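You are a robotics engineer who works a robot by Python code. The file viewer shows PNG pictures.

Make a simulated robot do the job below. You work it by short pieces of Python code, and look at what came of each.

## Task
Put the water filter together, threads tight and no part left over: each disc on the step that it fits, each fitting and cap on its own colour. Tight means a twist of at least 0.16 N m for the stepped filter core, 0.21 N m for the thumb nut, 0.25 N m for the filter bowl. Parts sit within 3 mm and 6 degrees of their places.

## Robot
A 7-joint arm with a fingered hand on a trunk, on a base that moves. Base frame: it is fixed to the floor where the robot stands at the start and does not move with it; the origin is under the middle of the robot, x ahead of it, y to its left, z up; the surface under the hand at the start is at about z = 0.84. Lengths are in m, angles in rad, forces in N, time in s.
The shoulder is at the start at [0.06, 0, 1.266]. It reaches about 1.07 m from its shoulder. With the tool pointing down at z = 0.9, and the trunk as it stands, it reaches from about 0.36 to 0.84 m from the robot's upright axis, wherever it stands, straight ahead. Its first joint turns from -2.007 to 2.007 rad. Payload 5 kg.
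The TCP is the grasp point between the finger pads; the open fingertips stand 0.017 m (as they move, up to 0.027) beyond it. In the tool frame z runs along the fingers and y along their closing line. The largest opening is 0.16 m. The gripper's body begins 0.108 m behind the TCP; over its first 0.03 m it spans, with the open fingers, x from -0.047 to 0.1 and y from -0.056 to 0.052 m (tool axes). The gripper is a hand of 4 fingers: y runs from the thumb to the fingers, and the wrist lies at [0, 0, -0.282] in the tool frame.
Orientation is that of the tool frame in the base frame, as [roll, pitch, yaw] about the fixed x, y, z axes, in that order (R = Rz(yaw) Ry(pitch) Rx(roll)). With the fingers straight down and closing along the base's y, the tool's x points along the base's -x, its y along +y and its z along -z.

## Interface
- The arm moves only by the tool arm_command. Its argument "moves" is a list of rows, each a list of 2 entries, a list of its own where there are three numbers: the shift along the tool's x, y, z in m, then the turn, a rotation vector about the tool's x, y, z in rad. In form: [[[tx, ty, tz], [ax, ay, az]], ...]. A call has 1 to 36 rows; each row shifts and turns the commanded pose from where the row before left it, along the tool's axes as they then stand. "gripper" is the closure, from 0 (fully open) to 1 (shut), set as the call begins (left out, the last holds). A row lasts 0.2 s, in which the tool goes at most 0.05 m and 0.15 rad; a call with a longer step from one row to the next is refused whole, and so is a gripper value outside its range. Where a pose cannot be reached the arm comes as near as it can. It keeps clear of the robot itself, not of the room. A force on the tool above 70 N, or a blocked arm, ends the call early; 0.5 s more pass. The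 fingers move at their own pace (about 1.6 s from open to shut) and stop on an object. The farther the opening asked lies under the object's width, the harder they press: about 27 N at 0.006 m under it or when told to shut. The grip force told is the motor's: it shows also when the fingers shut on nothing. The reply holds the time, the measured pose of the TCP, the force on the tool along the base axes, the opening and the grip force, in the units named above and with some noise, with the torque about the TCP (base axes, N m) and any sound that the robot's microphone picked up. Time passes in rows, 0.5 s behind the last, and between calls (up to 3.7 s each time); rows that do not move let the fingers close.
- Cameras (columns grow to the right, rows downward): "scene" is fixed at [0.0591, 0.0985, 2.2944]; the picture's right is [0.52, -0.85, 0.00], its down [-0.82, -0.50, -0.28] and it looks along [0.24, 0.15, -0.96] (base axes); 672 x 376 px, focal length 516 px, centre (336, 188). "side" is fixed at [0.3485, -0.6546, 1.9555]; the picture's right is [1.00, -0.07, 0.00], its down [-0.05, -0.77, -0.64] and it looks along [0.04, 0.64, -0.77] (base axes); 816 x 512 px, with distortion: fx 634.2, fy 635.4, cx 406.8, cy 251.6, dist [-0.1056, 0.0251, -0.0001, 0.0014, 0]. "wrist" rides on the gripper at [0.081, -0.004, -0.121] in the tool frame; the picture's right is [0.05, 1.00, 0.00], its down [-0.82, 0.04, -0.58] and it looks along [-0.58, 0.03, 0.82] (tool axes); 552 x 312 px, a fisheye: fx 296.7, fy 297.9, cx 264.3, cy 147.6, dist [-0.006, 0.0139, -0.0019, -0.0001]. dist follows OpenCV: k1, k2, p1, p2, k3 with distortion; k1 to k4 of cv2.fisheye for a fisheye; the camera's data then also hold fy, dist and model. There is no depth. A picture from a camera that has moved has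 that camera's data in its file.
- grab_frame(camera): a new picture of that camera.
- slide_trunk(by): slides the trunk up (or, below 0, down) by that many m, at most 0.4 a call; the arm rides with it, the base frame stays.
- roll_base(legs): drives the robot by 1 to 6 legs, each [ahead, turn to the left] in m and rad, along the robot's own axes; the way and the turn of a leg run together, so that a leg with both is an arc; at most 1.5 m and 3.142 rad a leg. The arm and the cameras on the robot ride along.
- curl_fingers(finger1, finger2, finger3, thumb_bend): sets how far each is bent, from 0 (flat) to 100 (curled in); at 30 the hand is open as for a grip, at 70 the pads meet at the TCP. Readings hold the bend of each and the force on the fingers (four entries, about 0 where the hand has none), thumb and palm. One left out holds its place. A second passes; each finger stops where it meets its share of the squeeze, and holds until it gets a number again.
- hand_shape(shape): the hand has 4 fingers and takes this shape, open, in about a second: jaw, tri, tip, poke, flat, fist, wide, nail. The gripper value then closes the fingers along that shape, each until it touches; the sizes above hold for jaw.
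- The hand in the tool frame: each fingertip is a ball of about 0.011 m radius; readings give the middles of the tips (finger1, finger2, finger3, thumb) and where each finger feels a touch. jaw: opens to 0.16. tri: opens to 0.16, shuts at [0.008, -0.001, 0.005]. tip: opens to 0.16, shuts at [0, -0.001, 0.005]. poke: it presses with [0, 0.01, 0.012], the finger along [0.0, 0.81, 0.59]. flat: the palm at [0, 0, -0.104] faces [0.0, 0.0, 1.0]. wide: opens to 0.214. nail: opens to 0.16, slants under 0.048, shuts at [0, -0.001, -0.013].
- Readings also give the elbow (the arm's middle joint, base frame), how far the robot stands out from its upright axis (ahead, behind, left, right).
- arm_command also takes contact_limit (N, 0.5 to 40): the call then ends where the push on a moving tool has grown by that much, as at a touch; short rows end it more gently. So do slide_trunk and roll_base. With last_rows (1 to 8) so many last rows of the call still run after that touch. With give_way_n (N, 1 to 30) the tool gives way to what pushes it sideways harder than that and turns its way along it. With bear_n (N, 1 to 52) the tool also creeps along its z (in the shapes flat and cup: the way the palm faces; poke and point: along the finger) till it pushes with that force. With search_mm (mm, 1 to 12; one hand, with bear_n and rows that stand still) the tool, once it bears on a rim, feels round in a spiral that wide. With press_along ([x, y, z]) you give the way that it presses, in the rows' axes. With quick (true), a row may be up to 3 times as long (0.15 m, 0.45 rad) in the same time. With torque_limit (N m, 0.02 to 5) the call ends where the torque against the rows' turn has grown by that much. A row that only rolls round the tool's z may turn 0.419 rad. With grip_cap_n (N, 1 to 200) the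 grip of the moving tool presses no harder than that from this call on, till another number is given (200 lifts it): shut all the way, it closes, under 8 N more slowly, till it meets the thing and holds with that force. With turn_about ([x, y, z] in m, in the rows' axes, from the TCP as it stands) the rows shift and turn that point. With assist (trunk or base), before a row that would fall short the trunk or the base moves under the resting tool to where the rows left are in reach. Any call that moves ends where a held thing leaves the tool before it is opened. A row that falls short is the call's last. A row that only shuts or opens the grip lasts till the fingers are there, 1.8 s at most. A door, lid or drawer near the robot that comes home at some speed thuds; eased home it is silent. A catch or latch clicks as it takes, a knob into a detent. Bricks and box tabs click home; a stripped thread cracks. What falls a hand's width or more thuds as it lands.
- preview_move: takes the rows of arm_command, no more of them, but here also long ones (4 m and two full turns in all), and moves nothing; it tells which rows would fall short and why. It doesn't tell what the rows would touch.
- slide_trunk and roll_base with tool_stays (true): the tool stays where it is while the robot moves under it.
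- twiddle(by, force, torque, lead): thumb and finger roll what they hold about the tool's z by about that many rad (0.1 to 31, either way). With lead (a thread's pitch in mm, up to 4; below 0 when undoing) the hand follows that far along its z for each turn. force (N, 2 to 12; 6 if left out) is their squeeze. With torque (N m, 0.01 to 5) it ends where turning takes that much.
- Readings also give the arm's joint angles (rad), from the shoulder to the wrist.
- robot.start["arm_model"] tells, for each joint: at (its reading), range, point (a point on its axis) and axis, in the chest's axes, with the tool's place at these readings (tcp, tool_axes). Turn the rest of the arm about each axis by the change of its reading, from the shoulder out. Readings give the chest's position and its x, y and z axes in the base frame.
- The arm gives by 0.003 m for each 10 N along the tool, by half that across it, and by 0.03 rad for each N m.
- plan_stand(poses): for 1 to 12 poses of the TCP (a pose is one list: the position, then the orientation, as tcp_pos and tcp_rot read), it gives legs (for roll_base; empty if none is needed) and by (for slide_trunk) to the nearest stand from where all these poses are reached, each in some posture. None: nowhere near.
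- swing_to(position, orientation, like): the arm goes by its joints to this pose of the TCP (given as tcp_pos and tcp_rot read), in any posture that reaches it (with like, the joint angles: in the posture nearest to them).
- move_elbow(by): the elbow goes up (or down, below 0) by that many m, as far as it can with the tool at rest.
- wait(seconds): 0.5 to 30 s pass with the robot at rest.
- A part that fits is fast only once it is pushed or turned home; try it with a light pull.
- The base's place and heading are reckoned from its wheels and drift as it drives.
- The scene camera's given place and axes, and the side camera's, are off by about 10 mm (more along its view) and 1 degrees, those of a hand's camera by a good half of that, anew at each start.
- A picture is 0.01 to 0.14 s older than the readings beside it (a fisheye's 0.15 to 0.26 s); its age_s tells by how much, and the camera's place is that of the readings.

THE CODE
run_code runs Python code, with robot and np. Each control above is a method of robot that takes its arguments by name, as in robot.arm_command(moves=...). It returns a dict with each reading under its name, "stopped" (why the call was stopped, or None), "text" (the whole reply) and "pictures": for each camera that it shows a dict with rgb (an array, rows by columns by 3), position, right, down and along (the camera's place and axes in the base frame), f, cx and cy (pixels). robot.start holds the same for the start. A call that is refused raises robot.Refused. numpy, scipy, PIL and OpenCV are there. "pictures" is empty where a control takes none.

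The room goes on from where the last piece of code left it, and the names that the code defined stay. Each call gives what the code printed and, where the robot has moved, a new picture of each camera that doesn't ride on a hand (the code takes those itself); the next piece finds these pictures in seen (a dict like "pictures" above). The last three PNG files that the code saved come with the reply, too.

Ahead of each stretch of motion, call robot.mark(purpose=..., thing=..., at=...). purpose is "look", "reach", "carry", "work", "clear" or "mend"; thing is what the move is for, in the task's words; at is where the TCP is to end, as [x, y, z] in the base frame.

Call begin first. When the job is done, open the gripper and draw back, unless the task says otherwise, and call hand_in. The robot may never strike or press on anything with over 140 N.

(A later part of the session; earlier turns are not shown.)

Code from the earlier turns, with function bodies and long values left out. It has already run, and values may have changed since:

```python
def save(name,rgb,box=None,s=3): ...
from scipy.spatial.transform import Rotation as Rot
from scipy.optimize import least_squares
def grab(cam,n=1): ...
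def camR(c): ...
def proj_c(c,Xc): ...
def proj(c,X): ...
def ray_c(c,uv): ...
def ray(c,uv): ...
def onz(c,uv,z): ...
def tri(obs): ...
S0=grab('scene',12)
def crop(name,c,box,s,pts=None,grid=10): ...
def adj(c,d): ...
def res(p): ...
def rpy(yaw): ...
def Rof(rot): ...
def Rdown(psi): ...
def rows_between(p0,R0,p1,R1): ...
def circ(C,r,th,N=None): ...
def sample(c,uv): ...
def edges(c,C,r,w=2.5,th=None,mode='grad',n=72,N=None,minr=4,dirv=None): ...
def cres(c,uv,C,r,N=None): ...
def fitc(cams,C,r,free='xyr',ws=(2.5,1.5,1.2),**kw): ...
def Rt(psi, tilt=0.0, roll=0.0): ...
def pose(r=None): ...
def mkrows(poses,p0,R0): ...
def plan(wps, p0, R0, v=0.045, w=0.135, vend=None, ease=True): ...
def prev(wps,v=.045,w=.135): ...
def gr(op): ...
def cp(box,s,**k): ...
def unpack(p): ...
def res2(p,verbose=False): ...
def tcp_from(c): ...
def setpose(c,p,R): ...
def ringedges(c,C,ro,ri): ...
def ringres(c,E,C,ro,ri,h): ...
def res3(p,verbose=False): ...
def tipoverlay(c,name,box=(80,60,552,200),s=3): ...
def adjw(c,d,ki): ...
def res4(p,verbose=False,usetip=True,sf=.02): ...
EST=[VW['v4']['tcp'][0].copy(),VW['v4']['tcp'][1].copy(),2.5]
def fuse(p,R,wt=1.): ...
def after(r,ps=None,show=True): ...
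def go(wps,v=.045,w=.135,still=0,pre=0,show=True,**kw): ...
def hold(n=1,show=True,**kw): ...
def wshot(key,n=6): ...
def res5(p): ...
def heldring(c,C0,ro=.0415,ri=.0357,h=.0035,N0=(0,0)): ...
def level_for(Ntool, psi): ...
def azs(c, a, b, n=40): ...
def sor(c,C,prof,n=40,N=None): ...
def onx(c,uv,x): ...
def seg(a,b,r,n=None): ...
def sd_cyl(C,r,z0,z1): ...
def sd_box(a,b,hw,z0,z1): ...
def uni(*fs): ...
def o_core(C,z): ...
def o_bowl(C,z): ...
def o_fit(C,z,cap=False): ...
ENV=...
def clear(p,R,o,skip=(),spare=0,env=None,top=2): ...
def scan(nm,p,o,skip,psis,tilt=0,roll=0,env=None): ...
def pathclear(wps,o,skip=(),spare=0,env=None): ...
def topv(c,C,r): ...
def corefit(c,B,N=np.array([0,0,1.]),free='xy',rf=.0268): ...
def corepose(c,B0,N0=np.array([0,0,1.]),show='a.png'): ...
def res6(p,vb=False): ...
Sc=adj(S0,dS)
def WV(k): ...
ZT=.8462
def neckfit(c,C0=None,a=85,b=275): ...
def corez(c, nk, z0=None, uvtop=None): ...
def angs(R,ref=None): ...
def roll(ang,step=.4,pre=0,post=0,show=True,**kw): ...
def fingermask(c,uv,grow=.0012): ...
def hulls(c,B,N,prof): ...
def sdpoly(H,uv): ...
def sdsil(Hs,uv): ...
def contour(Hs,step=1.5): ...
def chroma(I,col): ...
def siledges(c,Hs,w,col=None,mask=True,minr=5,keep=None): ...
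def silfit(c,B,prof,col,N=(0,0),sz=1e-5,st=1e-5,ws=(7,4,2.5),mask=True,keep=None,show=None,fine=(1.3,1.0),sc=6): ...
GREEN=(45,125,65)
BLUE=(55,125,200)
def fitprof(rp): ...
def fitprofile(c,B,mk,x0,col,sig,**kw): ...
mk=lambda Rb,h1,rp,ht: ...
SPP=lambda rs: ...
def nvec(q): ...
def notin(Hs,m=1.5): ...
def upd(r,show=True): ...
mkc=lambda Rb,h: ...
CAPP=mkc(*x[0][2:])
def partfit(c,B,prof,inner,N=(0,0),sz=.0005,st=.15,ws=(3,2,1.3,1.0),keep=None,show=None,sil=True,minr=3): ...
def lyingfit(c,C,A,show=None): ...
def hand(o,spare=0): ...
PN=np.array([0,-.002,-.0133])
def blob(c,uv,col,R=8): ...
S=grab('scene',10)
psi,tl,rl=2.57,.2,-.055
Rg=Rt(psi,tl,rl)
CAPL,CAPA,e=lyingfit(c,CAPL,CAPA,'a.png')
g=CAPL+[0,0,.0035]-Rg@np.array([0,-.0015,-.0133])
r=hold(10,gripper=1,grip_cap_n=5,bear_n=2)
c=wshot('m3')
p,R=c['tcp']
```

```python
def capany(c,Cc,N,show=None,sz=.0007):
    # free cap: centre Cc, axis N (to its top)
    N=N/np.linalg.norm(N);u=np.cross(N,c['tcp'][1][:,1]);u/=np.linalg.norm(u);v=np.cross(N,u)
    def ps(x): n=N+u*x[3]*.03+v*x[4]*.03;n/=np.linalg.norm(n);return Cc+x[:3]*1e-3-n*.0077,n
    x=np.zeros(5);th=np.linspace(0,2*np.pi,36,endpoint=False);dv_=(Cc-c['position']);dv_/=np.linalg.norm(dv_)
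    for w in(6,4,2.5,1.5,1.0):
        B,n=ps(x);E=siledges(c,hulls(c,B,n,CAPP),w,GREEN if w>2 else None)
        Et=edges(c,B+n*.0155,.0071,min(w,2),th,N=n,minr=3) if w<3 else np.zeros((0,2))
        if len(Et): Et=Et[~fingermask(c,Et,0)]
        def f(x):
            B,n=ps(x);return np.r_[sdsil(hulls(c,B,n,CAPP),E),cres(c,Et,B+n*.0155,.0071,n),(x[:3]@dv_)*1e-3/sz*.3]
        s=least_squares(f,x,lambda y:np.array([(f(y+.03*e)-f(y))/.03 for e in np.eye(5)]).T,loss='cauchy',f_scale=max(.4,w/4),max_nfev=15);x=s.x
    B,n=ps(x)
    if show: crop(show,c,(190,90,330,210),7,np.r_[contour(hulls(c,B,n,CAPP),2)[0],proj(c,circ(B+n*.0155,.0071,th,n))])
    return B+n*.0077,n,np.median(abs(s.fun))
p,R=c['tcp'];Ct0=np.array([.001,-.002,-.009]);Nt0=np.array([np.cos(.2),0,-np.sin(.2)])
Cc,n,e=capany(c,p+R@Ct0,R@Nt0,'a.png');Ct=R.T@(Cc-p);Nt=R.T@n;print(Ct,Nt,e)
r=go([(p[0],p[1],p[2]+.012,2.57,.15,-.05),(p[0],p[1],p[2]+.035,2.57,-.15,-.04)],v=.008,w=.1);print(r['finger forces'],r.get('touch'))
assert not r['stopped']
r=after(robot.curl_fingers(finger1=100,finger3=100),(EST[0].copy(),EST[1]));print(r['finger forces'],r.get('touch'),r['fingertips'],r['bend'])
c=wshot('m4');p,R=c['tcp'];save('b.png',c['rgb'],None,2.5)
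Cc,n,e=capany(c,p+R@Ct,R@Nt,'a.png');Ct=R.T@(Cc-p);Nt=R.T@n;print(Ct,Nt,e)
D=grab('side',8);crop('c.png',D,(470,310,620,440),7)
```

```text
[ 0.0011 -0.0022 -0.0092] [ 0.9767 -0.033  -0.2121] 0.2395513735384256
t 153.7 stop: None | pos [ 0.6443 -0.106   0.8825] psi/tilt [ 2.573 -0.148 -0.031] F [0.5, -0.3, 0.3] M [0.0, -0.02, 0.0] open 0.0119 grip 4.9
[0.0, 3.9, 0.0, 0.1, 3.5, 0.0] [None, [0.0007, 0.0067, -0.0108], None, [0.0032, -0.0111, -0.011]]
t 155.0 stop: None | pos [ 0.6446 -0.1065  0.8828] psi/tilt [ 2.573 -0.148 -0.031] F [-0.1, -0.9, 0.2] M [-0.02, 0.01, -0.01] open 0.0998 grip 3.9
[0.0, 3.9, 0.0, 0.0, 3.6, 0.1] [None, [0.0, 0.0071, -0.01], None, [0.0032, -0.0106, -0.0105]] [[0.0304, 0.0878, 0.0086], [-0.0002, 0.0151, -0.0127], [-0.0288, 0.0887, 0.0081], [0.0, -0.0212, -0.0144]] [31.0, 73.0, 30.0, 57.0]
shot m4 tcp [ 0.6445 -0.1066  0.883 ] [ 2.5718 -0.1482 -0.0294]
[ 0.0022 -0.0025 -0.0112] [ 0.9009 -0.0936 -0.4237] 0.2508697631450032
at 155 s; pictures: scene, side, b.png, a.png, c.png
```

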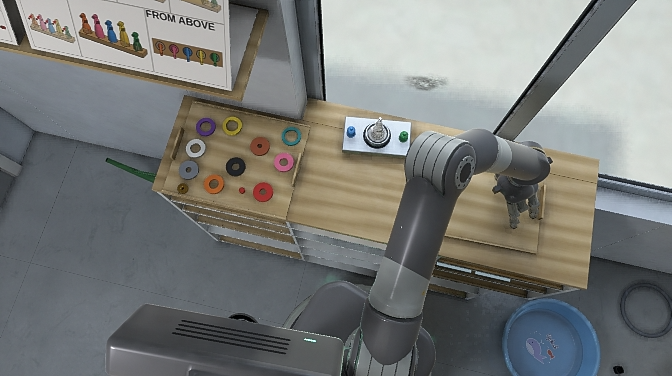

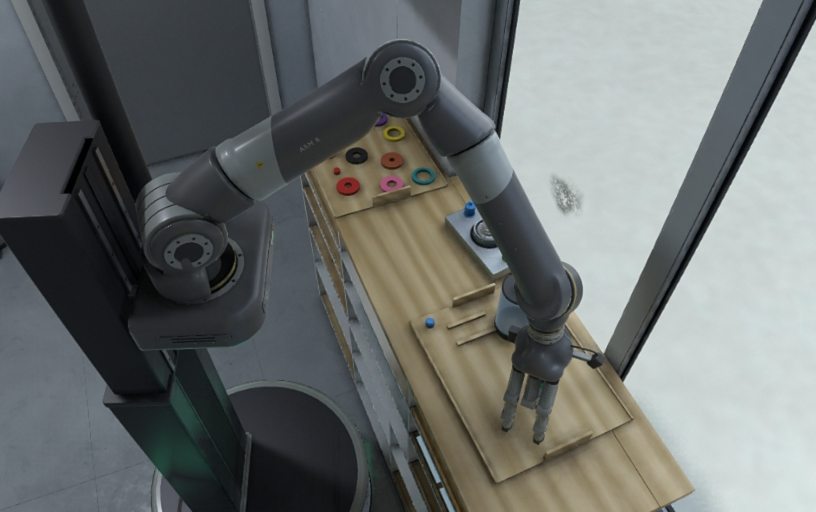

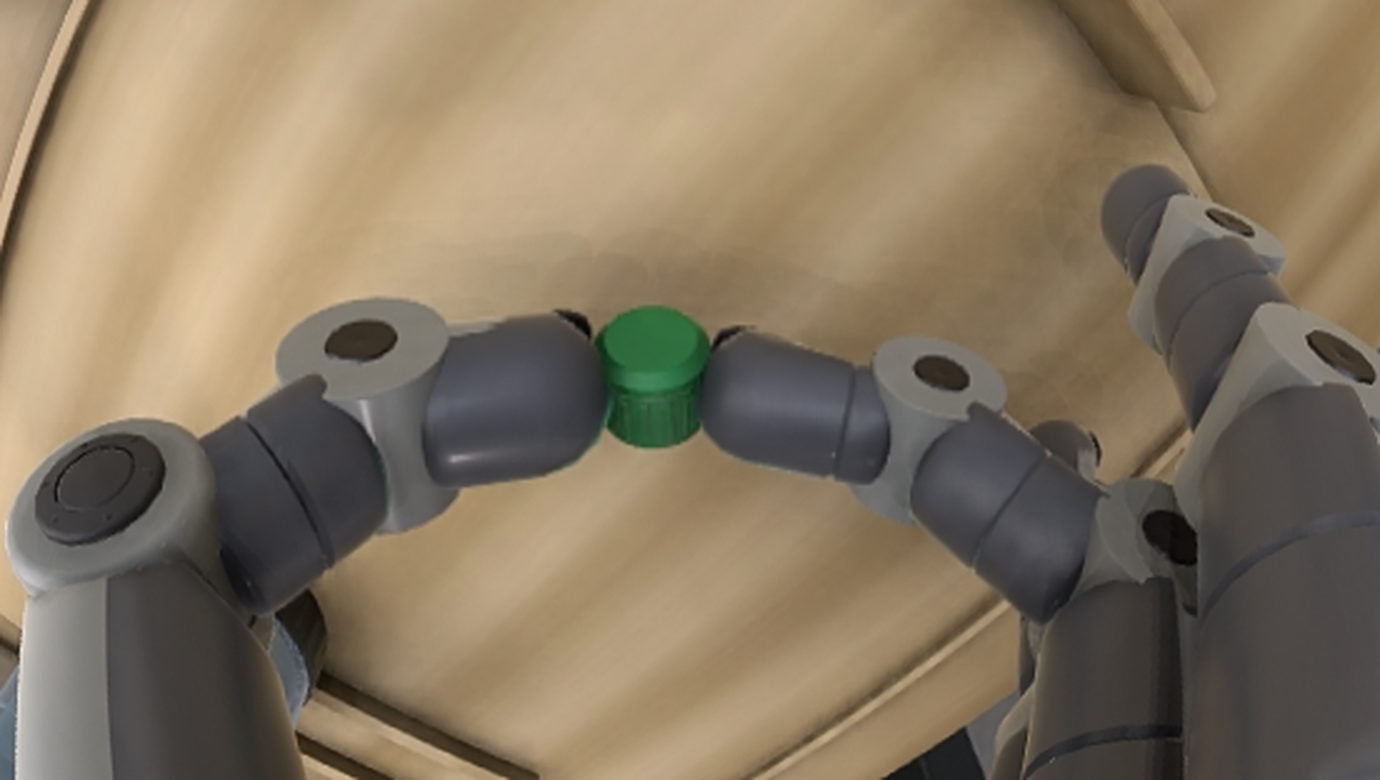

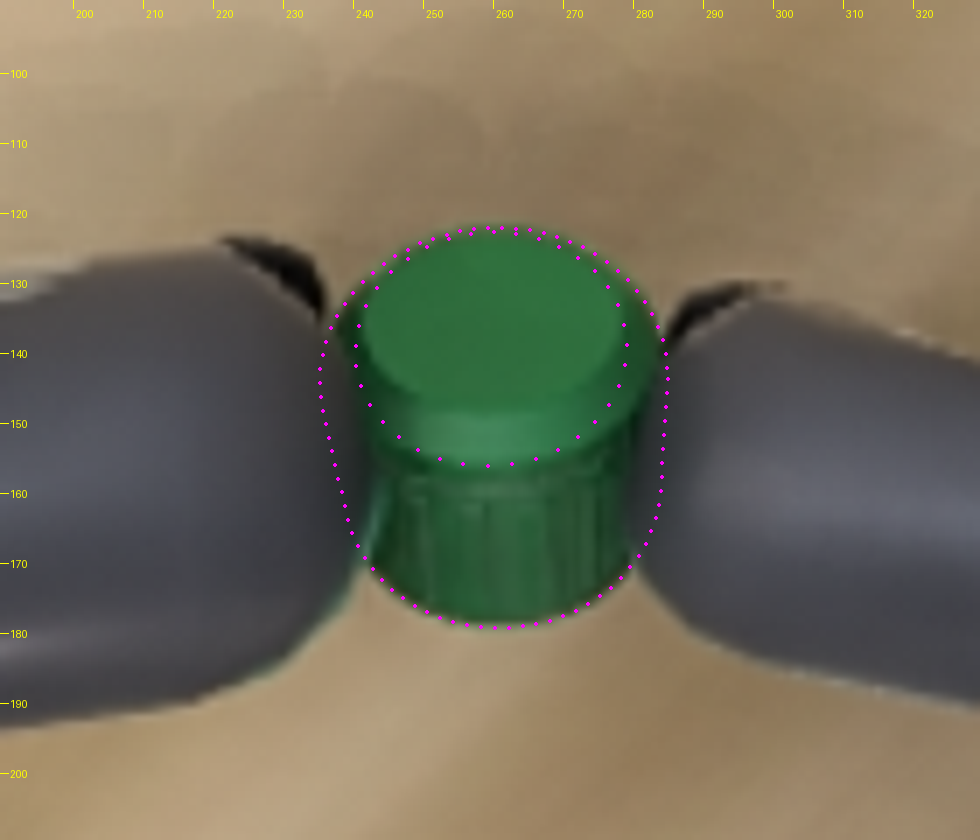

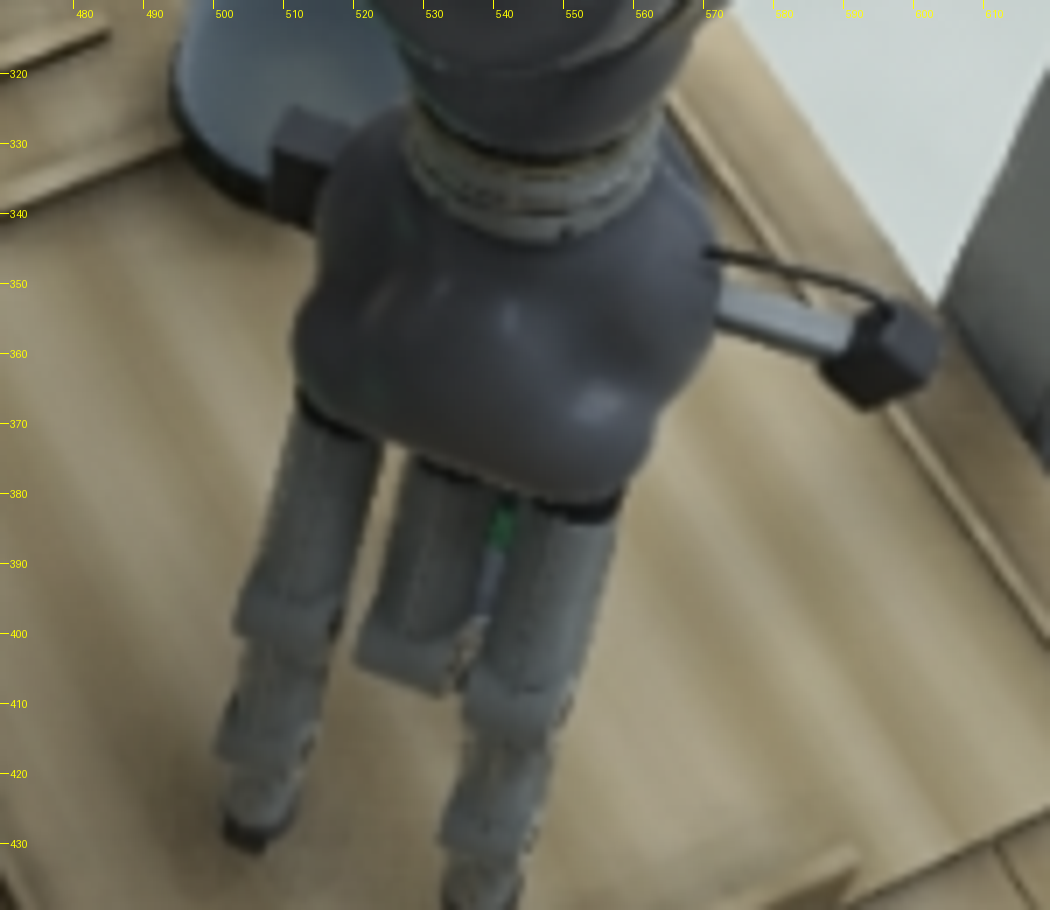

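```python
Ct=np.array([.0011,-.0022,-.0092]);Nt=np.array([.9767,-.033,-.2121])
wps=[(.652,-.108,.895,2.6,-.5,-.02),(.66,-.11,.895,2.62,-.9,0)]
print(pathclear(wps,.012,[],1));prev(wps,w=.1)
r=go(wps,v=.02,w=.1,grip_cap_n=8.5,still=1);print(r['finger forces'],r.get('touch'),r['fingertips'],r['bend'],r['joint angles'],r['elbow'])
c=wshot('m5');p,R=c['tcp'];save('b.png',c['rgb'],None,2.5);print('cap axis',R@Nt)
D=grab('side',8);crop('c.png',D,(420,310,590,440),7)
```

```text
((11.3, 'f3', 'floor'), array([ 0.66 , -0.11 ,  0.895]))
9 every row is in reach
t 157.3 stop: None | pos [ 0.6625 -0.1099  0.8939] psi/tilt [ 2.623 -0.9    0.003] F [0.3, 0.0, 0.5] M [-0.01, -0.02, 0.02] open 0.0754 grip 1.8
[0.0, 2.0, 0.0, 0.0, 1.7, 0.0] [None, [0.0014, 0.0046, -0.0078], None, [0.0004, -0.0105, -0.0074]] [[0.0302, 0.0601, 0.0144], [-0.0006, 0.0122, -0.0132], [-0.0297, 0.0625, 0.0151], [0.0001, -0.0204, -0.0142]] [44.0, 73.0, 43.0, 54.0] [0.082, 0.953, 0.082, 2.107, 0.831, -1.004, 1.71] [0.3985, -0.0268, 1.4545]
shot m5 tcp [ 0.6614 -0.1101  0.8944] [ 2.6216 -0.9004  0.0032]
cap axis [ 0.3984 -0.1908  0.8972]
at 157 s; pictures: scene, side, b.png, c.png
```

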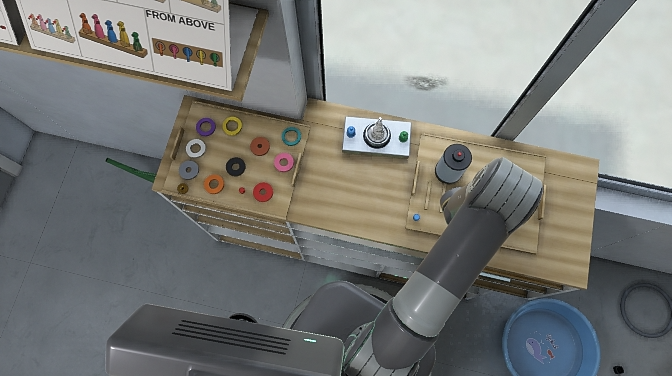

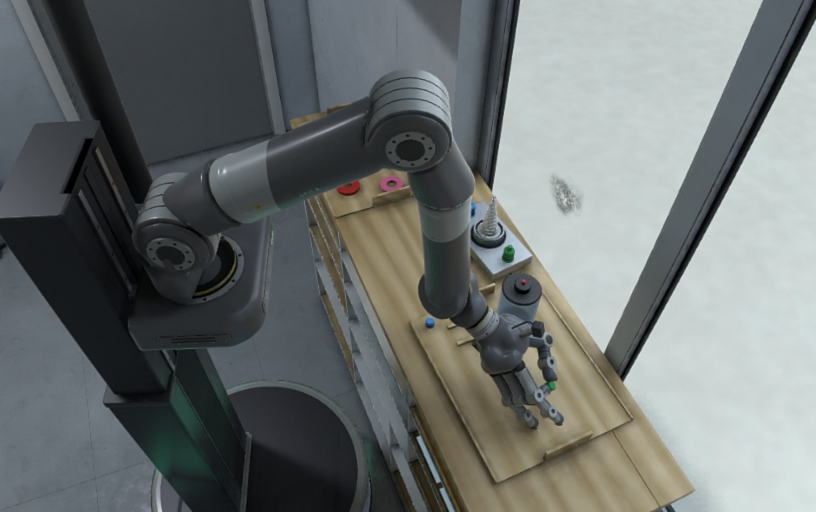

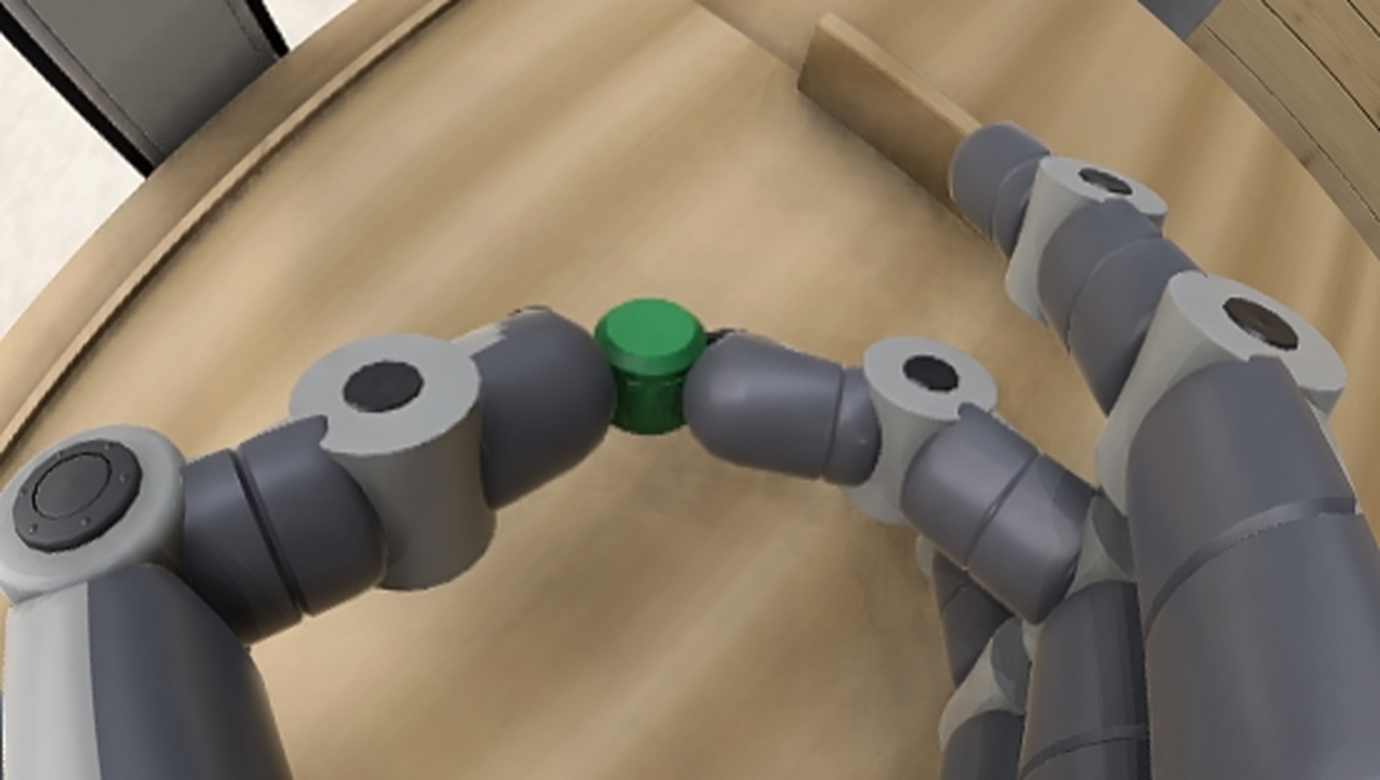

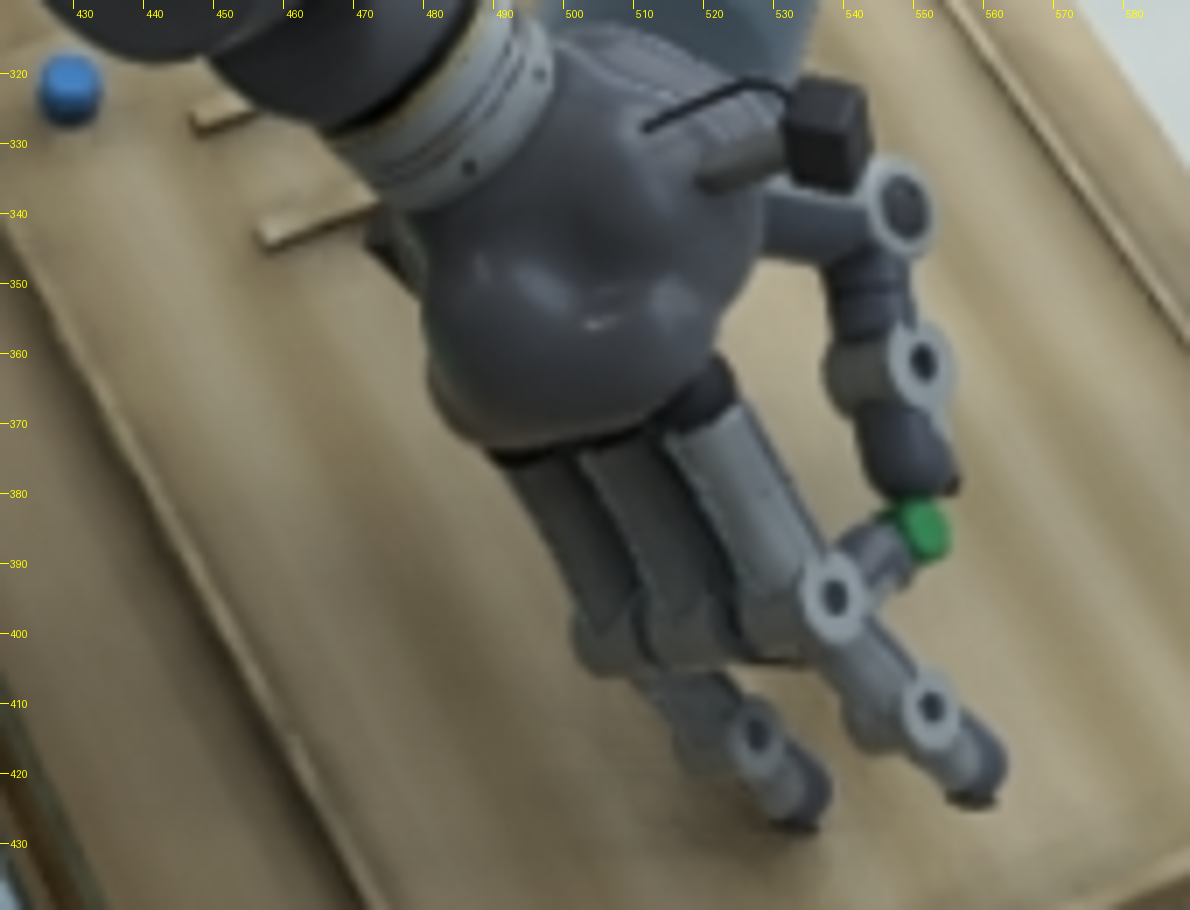

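```python
r=after(robot.curl_fingers(finger1=0,finger3=0),(EST[0].copy(),EST[1]));print(r['finger forces'],r.get('touch'),r['fingertips'],r['bend'])
p,R=EST[:2];Ct=np.array([.001,-.003,-.006])
ax=np.cross(R[:,1],[0,0,1.]);ax/=np.linalg.norm(ax);R2=Rot.from_rotvec(ax*.15).as_matrix()@Rt(2.62,-.88,0);a=angs(R2,2.6)
Cc=p+R@Ct;T=np.r_[Cc[:2],ZT+.011]-R2@Ct
tips=T+np.array(r['fingertips'])@R2.T;print(a,T,'tip heights',tips[:,2]-ZT,R2@Nt)
if r['finger forces'][1]>.5:
    r=go([(T[0],T[1],T[2]+.007,*a)],v=.016,w=.06);print(r['finger forces'],r.get('touch'),r['fingertips'])
c=wshot('m6',3);p,R=c['tcp'];save('b.png',c['rgb'],None,2.5)
D=grab('side',4);crop('c.png',D,(490,340,590,440),9)
```

```text
t 158.5 stop: None | pos [ 0.6621 -0.1114  0.895 ] psi/tilt [ 2.623 -0.9    0.001] F [-0.2, -0.5, -0.7] M [0.0, -0.03, -0.02] open 0.09 grip 1.9
[0.1, 1.9, 0.0, 0.0, 1.6, 0.1] [None, [0.0021, 0.0055, -0.0075], None, [0.0014, -0.0124, -0.007]] [[0.0302, 0.0775, 0.0124], [-0.0006, 0.0122, -0.0132], [-0.0301, 0.0789, 0.0109], [0.0001, -0.0204, -0.0142]] [36.0, 74.0, 35.0, 54.0]
[ 2.799 -0.867 -0.233] [ 0.6614 -0.1114  0.8531] tip heights [ 0.0337  0.0166 -0.0111  0.0129] [ 0.4798 -0.0851  0.8732]
t 160.2 stop: None | pos [ 0.6633 -0.1092  0.8629] psi/tilt [ 2.845 -0.864 -0.282] F [3.4, 2.9, 9.1] M [-0.62, 0.43, 0.03] open 0.1028 grip 5.9
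[0.1, 2.1, 8.4, 0.0, 2.1, 0.0] [None, [0.0041, 0.0063, -0.0039], [-0.0363, 0.0921, 0.0099], [0.0027, -0.0118, -0.0023]] [[0.0303, 0.0925, 0.0057], [-0.0006, 0.0122, -0.0132], [-0.0301, 0.0934, 0.0049], [0.0001, -0.0204, -0.0142]]
shot m6 tcp [ 0.663  -0.1082  0.8631] [ 2.8419 -0.8633 -0.2793]
at 160 s; pictures: scene, side, b.png, c.png
```

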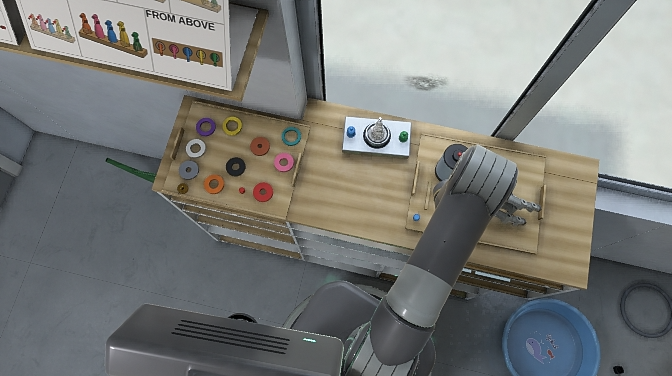

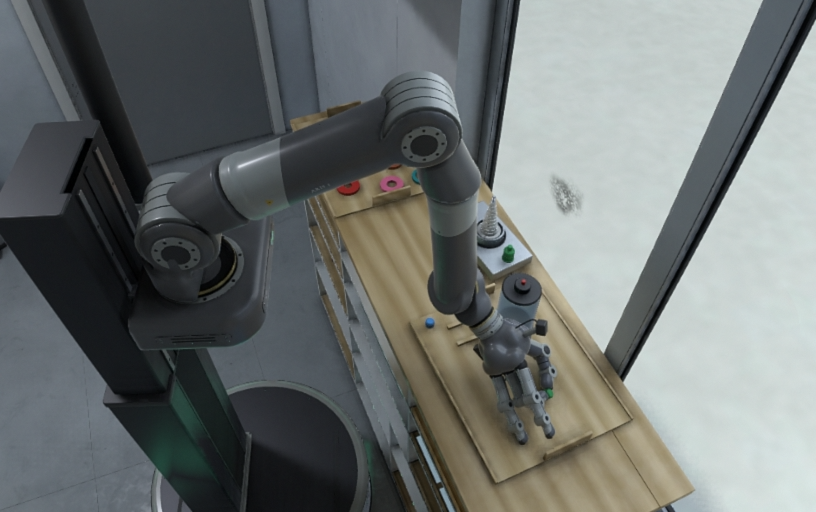

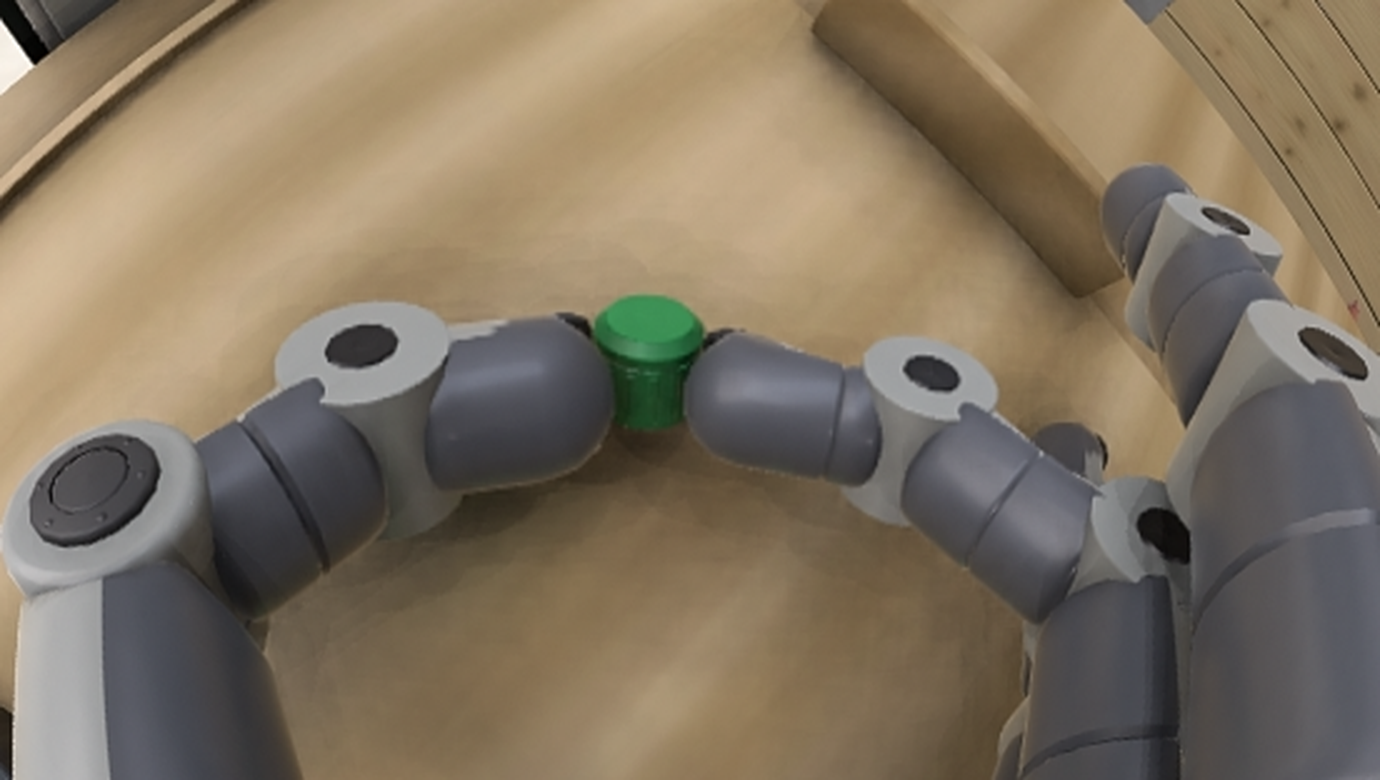

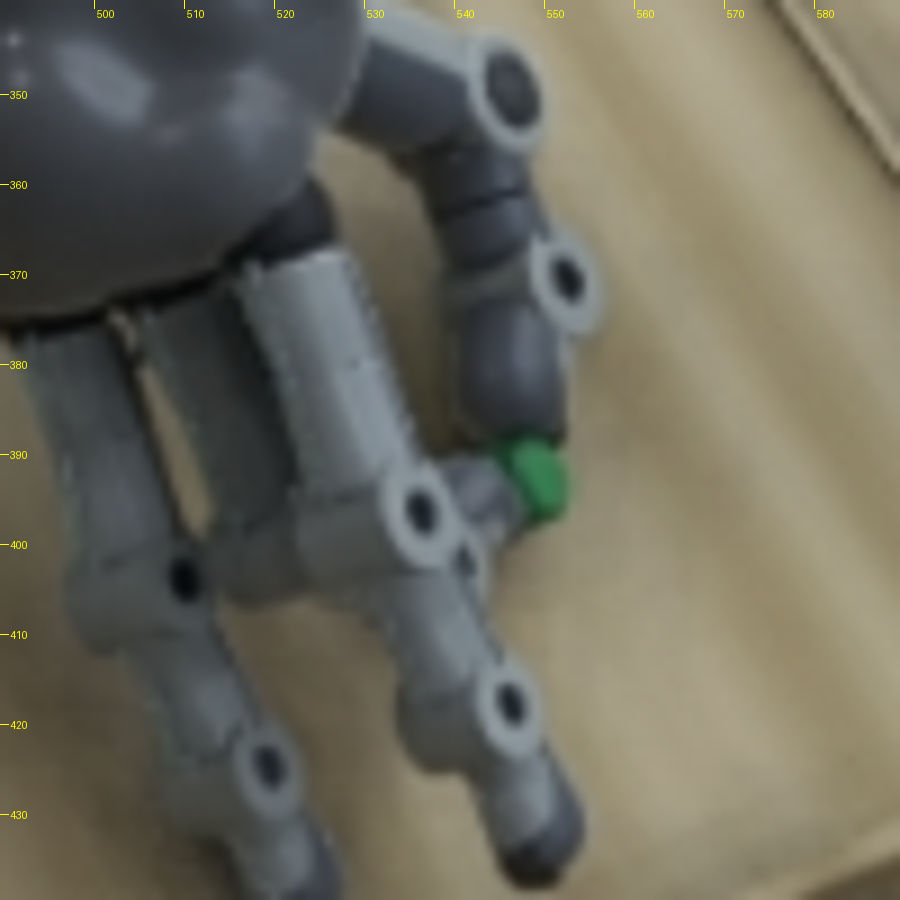

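```python
r=after(robot.wait(seconds=2));print(r['finger forces'],r.get('touch'),r['fingertips'],r['bend'])
c=wshot('m7',3);p,R=c['tcp'];crop('a.png',c,(190,90,330,210),7)
```

```text
t 162.2 stop: None | pos [ 0.6618 -0.1101  0.8601] psi/tilt [ 2.799 -0.865 -0.233] F [0.2, -0.7, -0.3] M [-0.03, -0.03, 0.01] open 0.1147 grip 2.5
[0.1, 2.2, 0.1, 0.0, 2.2, 0.0] [None, [0.004, 0.0056, -0.0037], None, [0.0024, -0.0104, -0.0033]] [[0.0304, 0.1048, 0.0006], [-0.0006, 0.0122, -0.0132], [-0.0299, 0.1211, -0.0112], [0.0001, -0.0204, -0.0142]] [17.0, 73.0, 6.0, 57.0]
shot m7 tcp [ 0.6617 -0.1106  0.86  ] [ 2.7986 -0.8657 -0.2325]
at 162 s; pictures: scene, side, a.png
```

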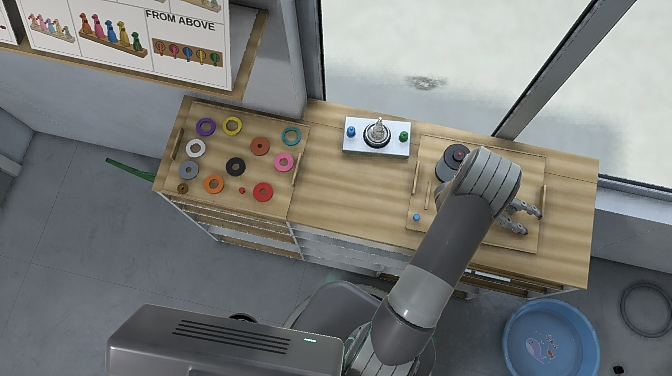

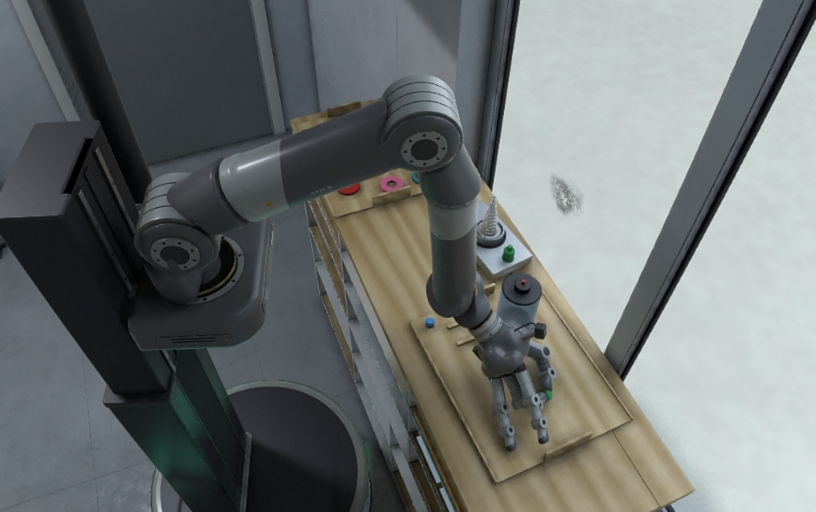

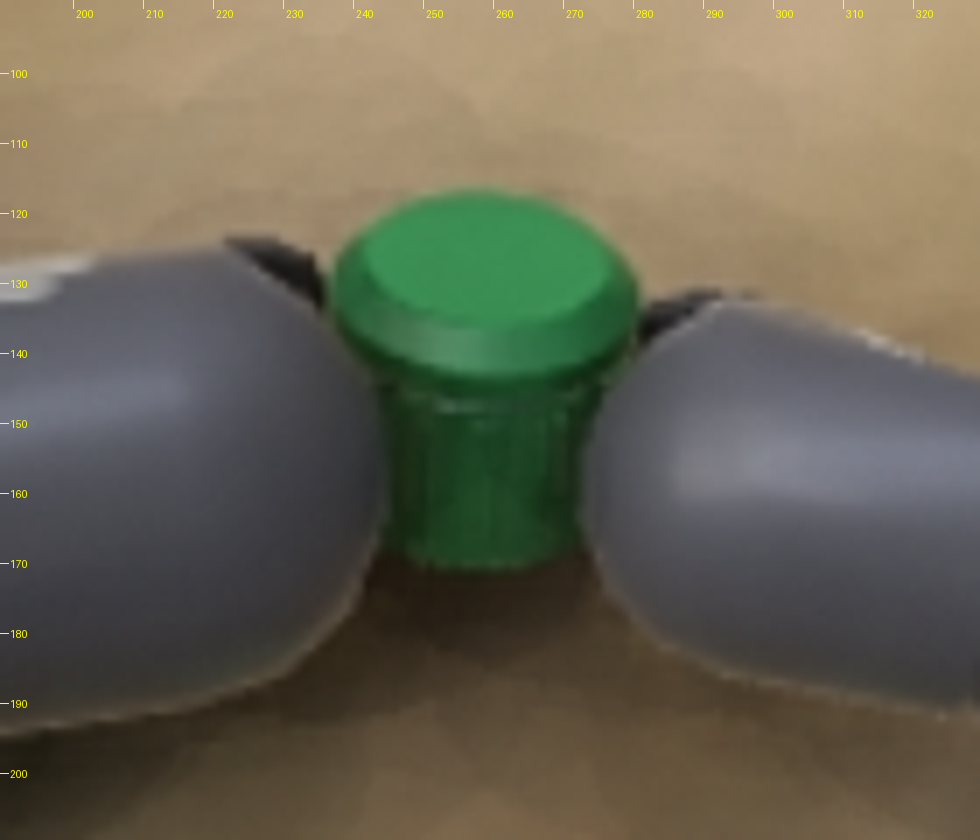

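```python
Cc,n,e=capany(c,p+R@np.array([.001,-.003,-.004]),R@np.array([1,0,0.]),'a.png');Ct=R.T@(Cc-p);Nt=R.T@n;print(Ct,Nt,e,np.degrees(np.arccos(n[2])))
def leanR(psi,lam,ro):
    R0=Rt(psi,-lam,0);ax=np.cross(R0[:,1],[0,0,1.]);ax/=np.linalg.norm(ax);return Rot.from_rotvec(ax*ro).as_matrix()@R0
for lam in(.87,1.0,1.1,1.2):
    for ro in(.1,.14,.18):
        Rr=leanR(2.62,lam,ro);n_=Rr@Nt;rim=.0077*n_[2]+.0093*np.hypot(*n_[:2]);H=hand(.012)
        H['f3']=np.r_[seg([-.03,.126,-.017],[-.03,.11,-.043],.0112),seg([-.03,.11,-.043],[-.03,.083,-.072],.0135)]
        lo={k:round(1e3*(((S[:,:3]-Ct)@Rr.T)[:,2]-S[:,3]+rim).min(),1) for k,S in H.items() if k in('f3','th','f2','box')}
        print(lam,ro,'tilt',round(np.degrees(np.arccos(n_[2]))),lo)
```

```text
[ 0.0007 -0.0033 -0.0039] [ 0.9934  0.0677 -0.0923] 0.18007465390939714 34.4240517972662
0.87 0.1 tilt 35 {'f2': np.float64(7.0), 'th': np.float64(2.4), 'f3': np.float64(-1.6), 'box': np.float64(38.6)}
0.87 0.14 tilt 35 {'f2': np.float64(7.8), 'th': np.float64(0.6), 'f3': np.float64(3.6), 'box': np.float64(38.0)}
0.87 0.18 tilt 35 {'f2': np.float64(8.5), 'th': np.float64(-1.1), 'f3': np.float64(8.8), 'box': np.float64(37.4)}
1.0 0.1 tilt 27 {'f2': np.float64(5.6), 'th': np.float64(0.0), 'f3': np.float64(-5.9), 'box': np.float64(20.9)}
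1.0 0.14 tilt 28 {'f2': np.float64(6.3), 'th': np.float64(-1.7), 'f3': np.float64(-0.6), 'box': np.float64(20.4)}
1.0 0.18 tilt 28 {'f2': np.float64(7.1), 'th': np.float64(-3.4), 'f3': np.float64(4.6), 'box': np.float64(20.0)}
1.1 0.1 tilt 22 {'f2': np.float64(4.3), 'th': np.float64(-2.0), 'f3': np.float64(-9.0), 'box': np.float64(6.9)}
1.1 0.14 tilt 22 {'f2': np.float64(5.1), 'th': np.float64(-3.7), 'f3': np.float64(-3.8), 'box': np.float64(6.5)}
1.1 0.18 tilt 22 {'f2': np.float64(5.8), 'th': np.float64(-5.4), 'f3': np.float64(1.5), 'box': np.float64(6.1)}
1.2 0.1 tilt 16 {'f2': np.float64(2.9), 'th': np.float64(-4.2), 'f3': np.float64(-12.1), 'box': np.float64(-7.3)}
1.2 0.14 tilt 16 {'f2': np.float64(3.7), 'th': np.float64(-5.9), 'f3': np.float64(-6.8), 'box': np.float64(-7.6)}
1.2 0.18 tilt 17 {'f2': np.float64(4.5), 'th': np.float64(-7.5), 'f3': np.float64(-1.5), 'box': np.float64(-7.9)}
at 162 s; pictures: a.png
```

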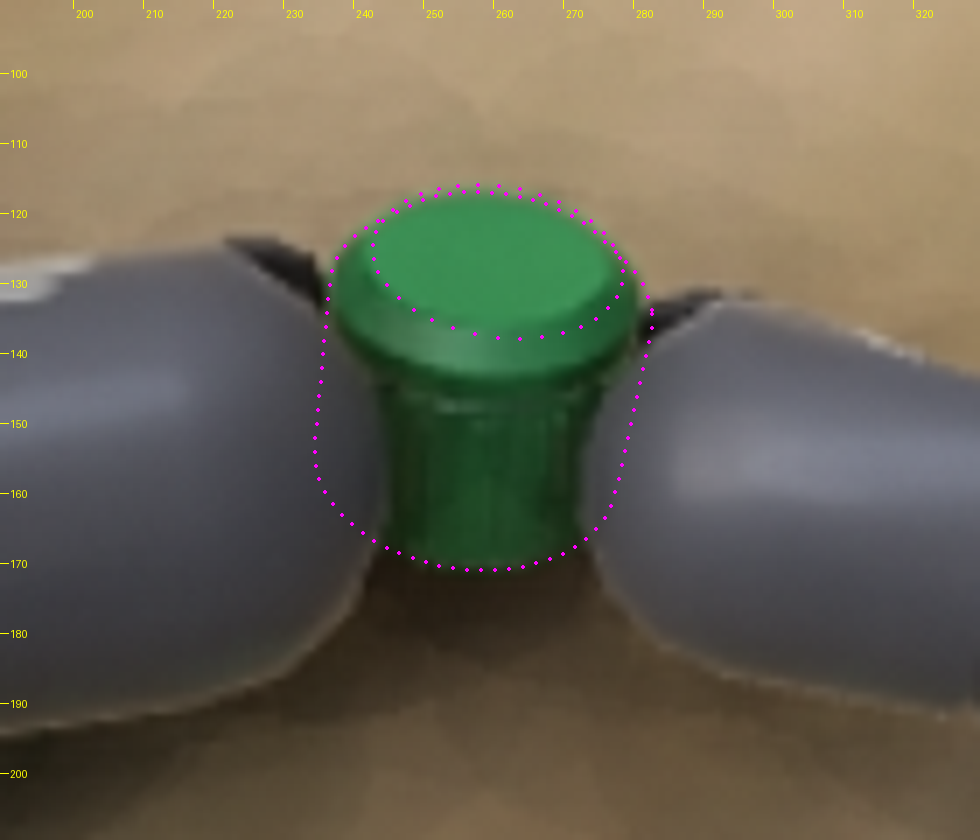

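```python
R2=leanR(2.62,1.05,.155);a=angs(R2,2.8);Cc=p+R@Ct
T=np.r_[Cc[:2],ZT+.0114]-R2@Ct;print(a,T)
r=go([(T[0],T[1],T[2]+.007,*a),(T[0],T[1],T[2]-.001,*a)],v=.002,w=.05,contact_limit=1.5);print(r['finger forces'],r.get('touch'),r['bend'])
print('cap centre over tray',(EST[0]+EST[1]@Ct)[2]-ZT)
c=wshot('m8',3);crop('a.png',c,(190,90,330,210),6)
```

```text
[ 2.8829 -1.0295 -0.3043] [ 0.6622 -0.1108  0.8556]
t 164.5 stop: stopped in row 9: the force on the tool changed by as much as was asked; the commanded pose now lies on the row's line, as far along as the tool got | pos [ 0.6624 -0.1104  0.8576] psi/tilt [ 2.879 -1.03  -0.301] F [-0.2, 0.4, 0.2] M [0.0, 0.0, -0.01] open 0.119 grip 2.5
[0.1, 2.5, 0.0, 0.0, 2.5, 0.1] [None, [0.003, 0.0054, -0.0045], None, [0.0029, -0.011, -0.0027]] [14.0, 73.0, 3.0, 57.0]
cap centre over tray 0.013447528470933445
shot m8 tcp [ 0.6618 -0.1105  0.8577] [ 2.8757 -1.03   -0.2977]
at 165 s; pictures: scene, side, a.png
```

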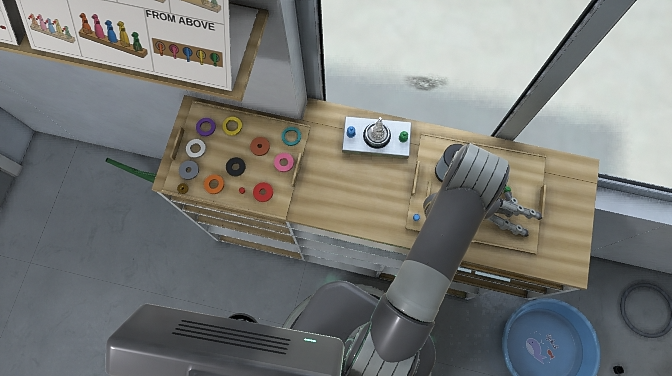

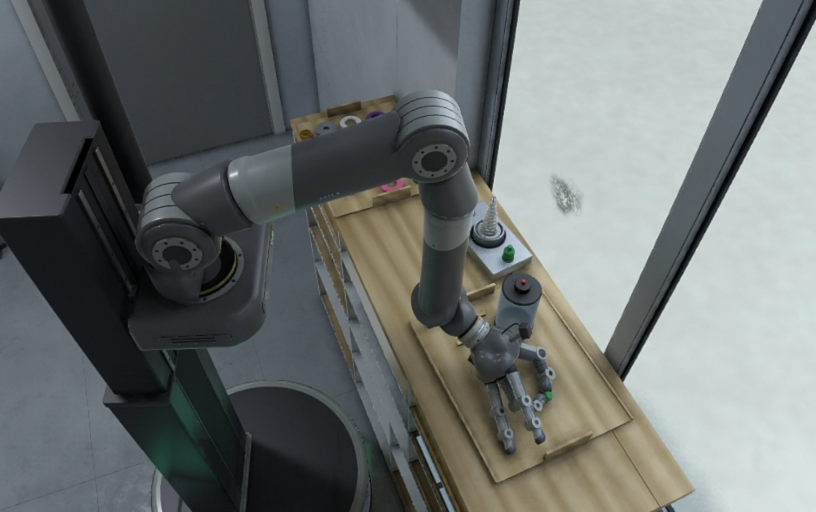

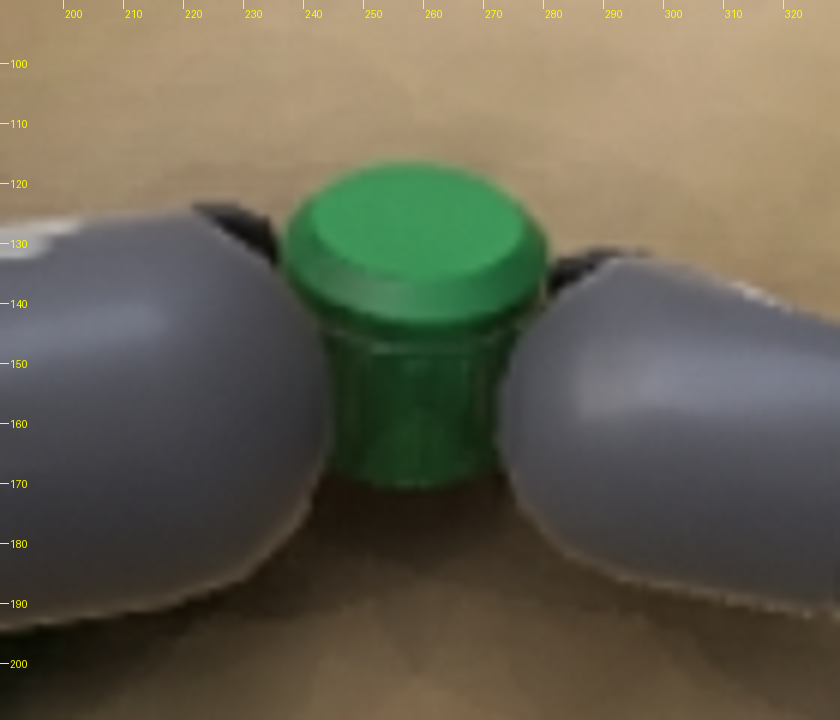

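```python
import inspect
print(EST)
print(list(ENV.keys()))
c=wshot('m0',3)
save('w.png',c['rgb']) if False else None
crop('w.png',c,(0,0,552,312),2)
```

```text
[array([ 0.6618, -0.1105,  0.8577]), array([[ 0.4967, -0.4938,  0.7137],
       [-0.1353, -0.8564, -0.4983],
       [ 0.8573,  0.151 , -0.4922]]), 2.0]
['bowl', 'core', 'bcap', 'rcap', 'nut', 'head', 'neck', 'RH', 'RH2', 'LH', 'LH2', 'rail1', 'rail2', 'glass', 'wall', 'mull', 'shelf', 'teal', 'yellow', 'purple', 'white', 'orange', 'pink', 'black', 'red', 'gray', 'brown', 'gfit', 'bfit', 'floor']
shot m0 tcp [ 0.6616 -0.1106  0.8577] [ 2.8747 -1.03   -0.2967]
at 165 s; pictures: w.png
```

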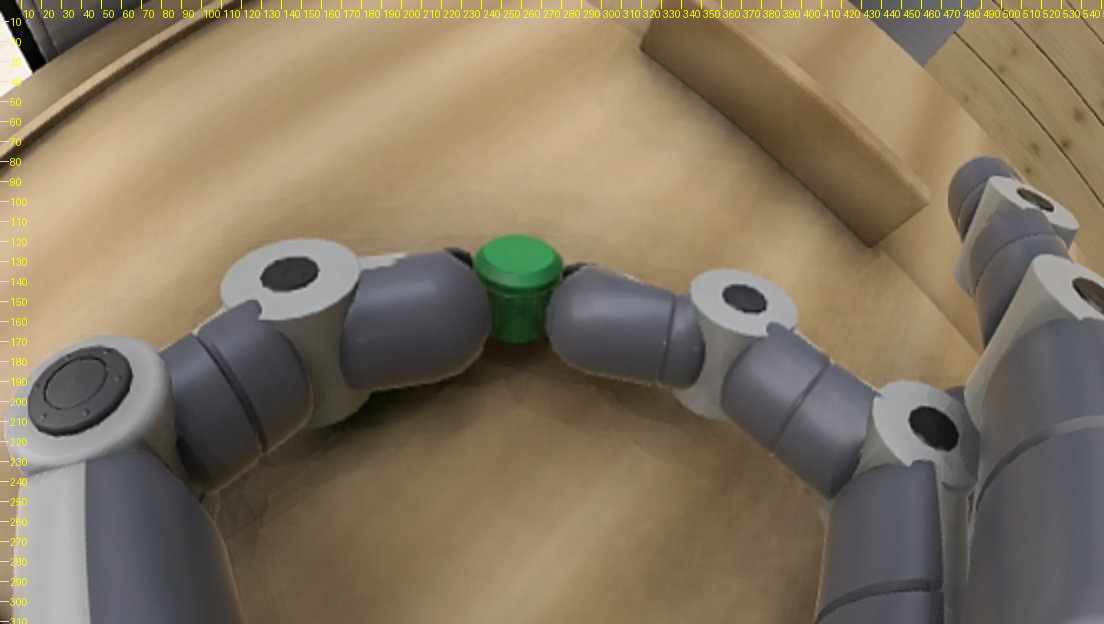

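```python
robot.mark(purpose='mend',thing='green cap',at=[0.662,-0.1105,0.8577])
r=hold(1,gripper=gr(.034))
print(r['text'])
c=wshot('m1',3)
crop('w.png',c,(130,40,400,240),4)
```

```text
t 166.1 stop: None | pos [ 0.6623 -0.1104  0.8578] psi/tilt [ 2.878 -1.034 -0.298] F [-0.7, 0.2, -0.3] M [0.04, 0.0, -0.02] open 0.0333 grip 0.1
clock: 166.1
tcp_pos: [0.6623, -0.1104, 0.8578]
tcp_rot: [2.844, -1.034, -0.264]
contact_force: [-0.7, 0.2, -0.3]
mean force: [-0.18, -0.07, 0.27]
moment: [0.04, 0.0, -0.02]
opening: 0.0333
grasp_force: 0.1
shape: nail
bend: [2.0, 67.0, 1.0, 51.0]
finger forces: [0.0, 0.0, 0.0, 0.0, 0.5, 0.0]
fingertips: [[0.0304, 0.123, -0.0135], [0.0, 0.0277, -0.0118], [-0.0301, 0.1252, -0.0148], [-0.0002, -0.0308, -0.0142]]
touch: [-, -, -, [-0.0116, -0.0548, -0.0138]]
joint angles: [-0.068, 1.141, 0.003, 2.016, 1.025, -1.26, 1.754]
elbow: [0.4282, 0.0268, 1.3884]
joints allow a turn about the tool's z of: [2.094, -4.887]
trunk travel left (down, up): [-0.874, 0.116]
robot x, y, heading: [-0.0012, 0.0051, 0.001]
stands out: [0.698, 0.302, 0.345, 0.345]
chest position: [-0.0003, 0.0004, 1.2647]
chest axes: [[1.0, 0.0, 0.0], [0.0, 1.0, -0.0001], [0.0, 0.0001, 1.0]]
shot m1 tcp [ 0.6617 -0.1105  0.8579] [ 2.8753 -1.0327 -0.2957]
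at 166 s; pictures: scene, side, w.png
```

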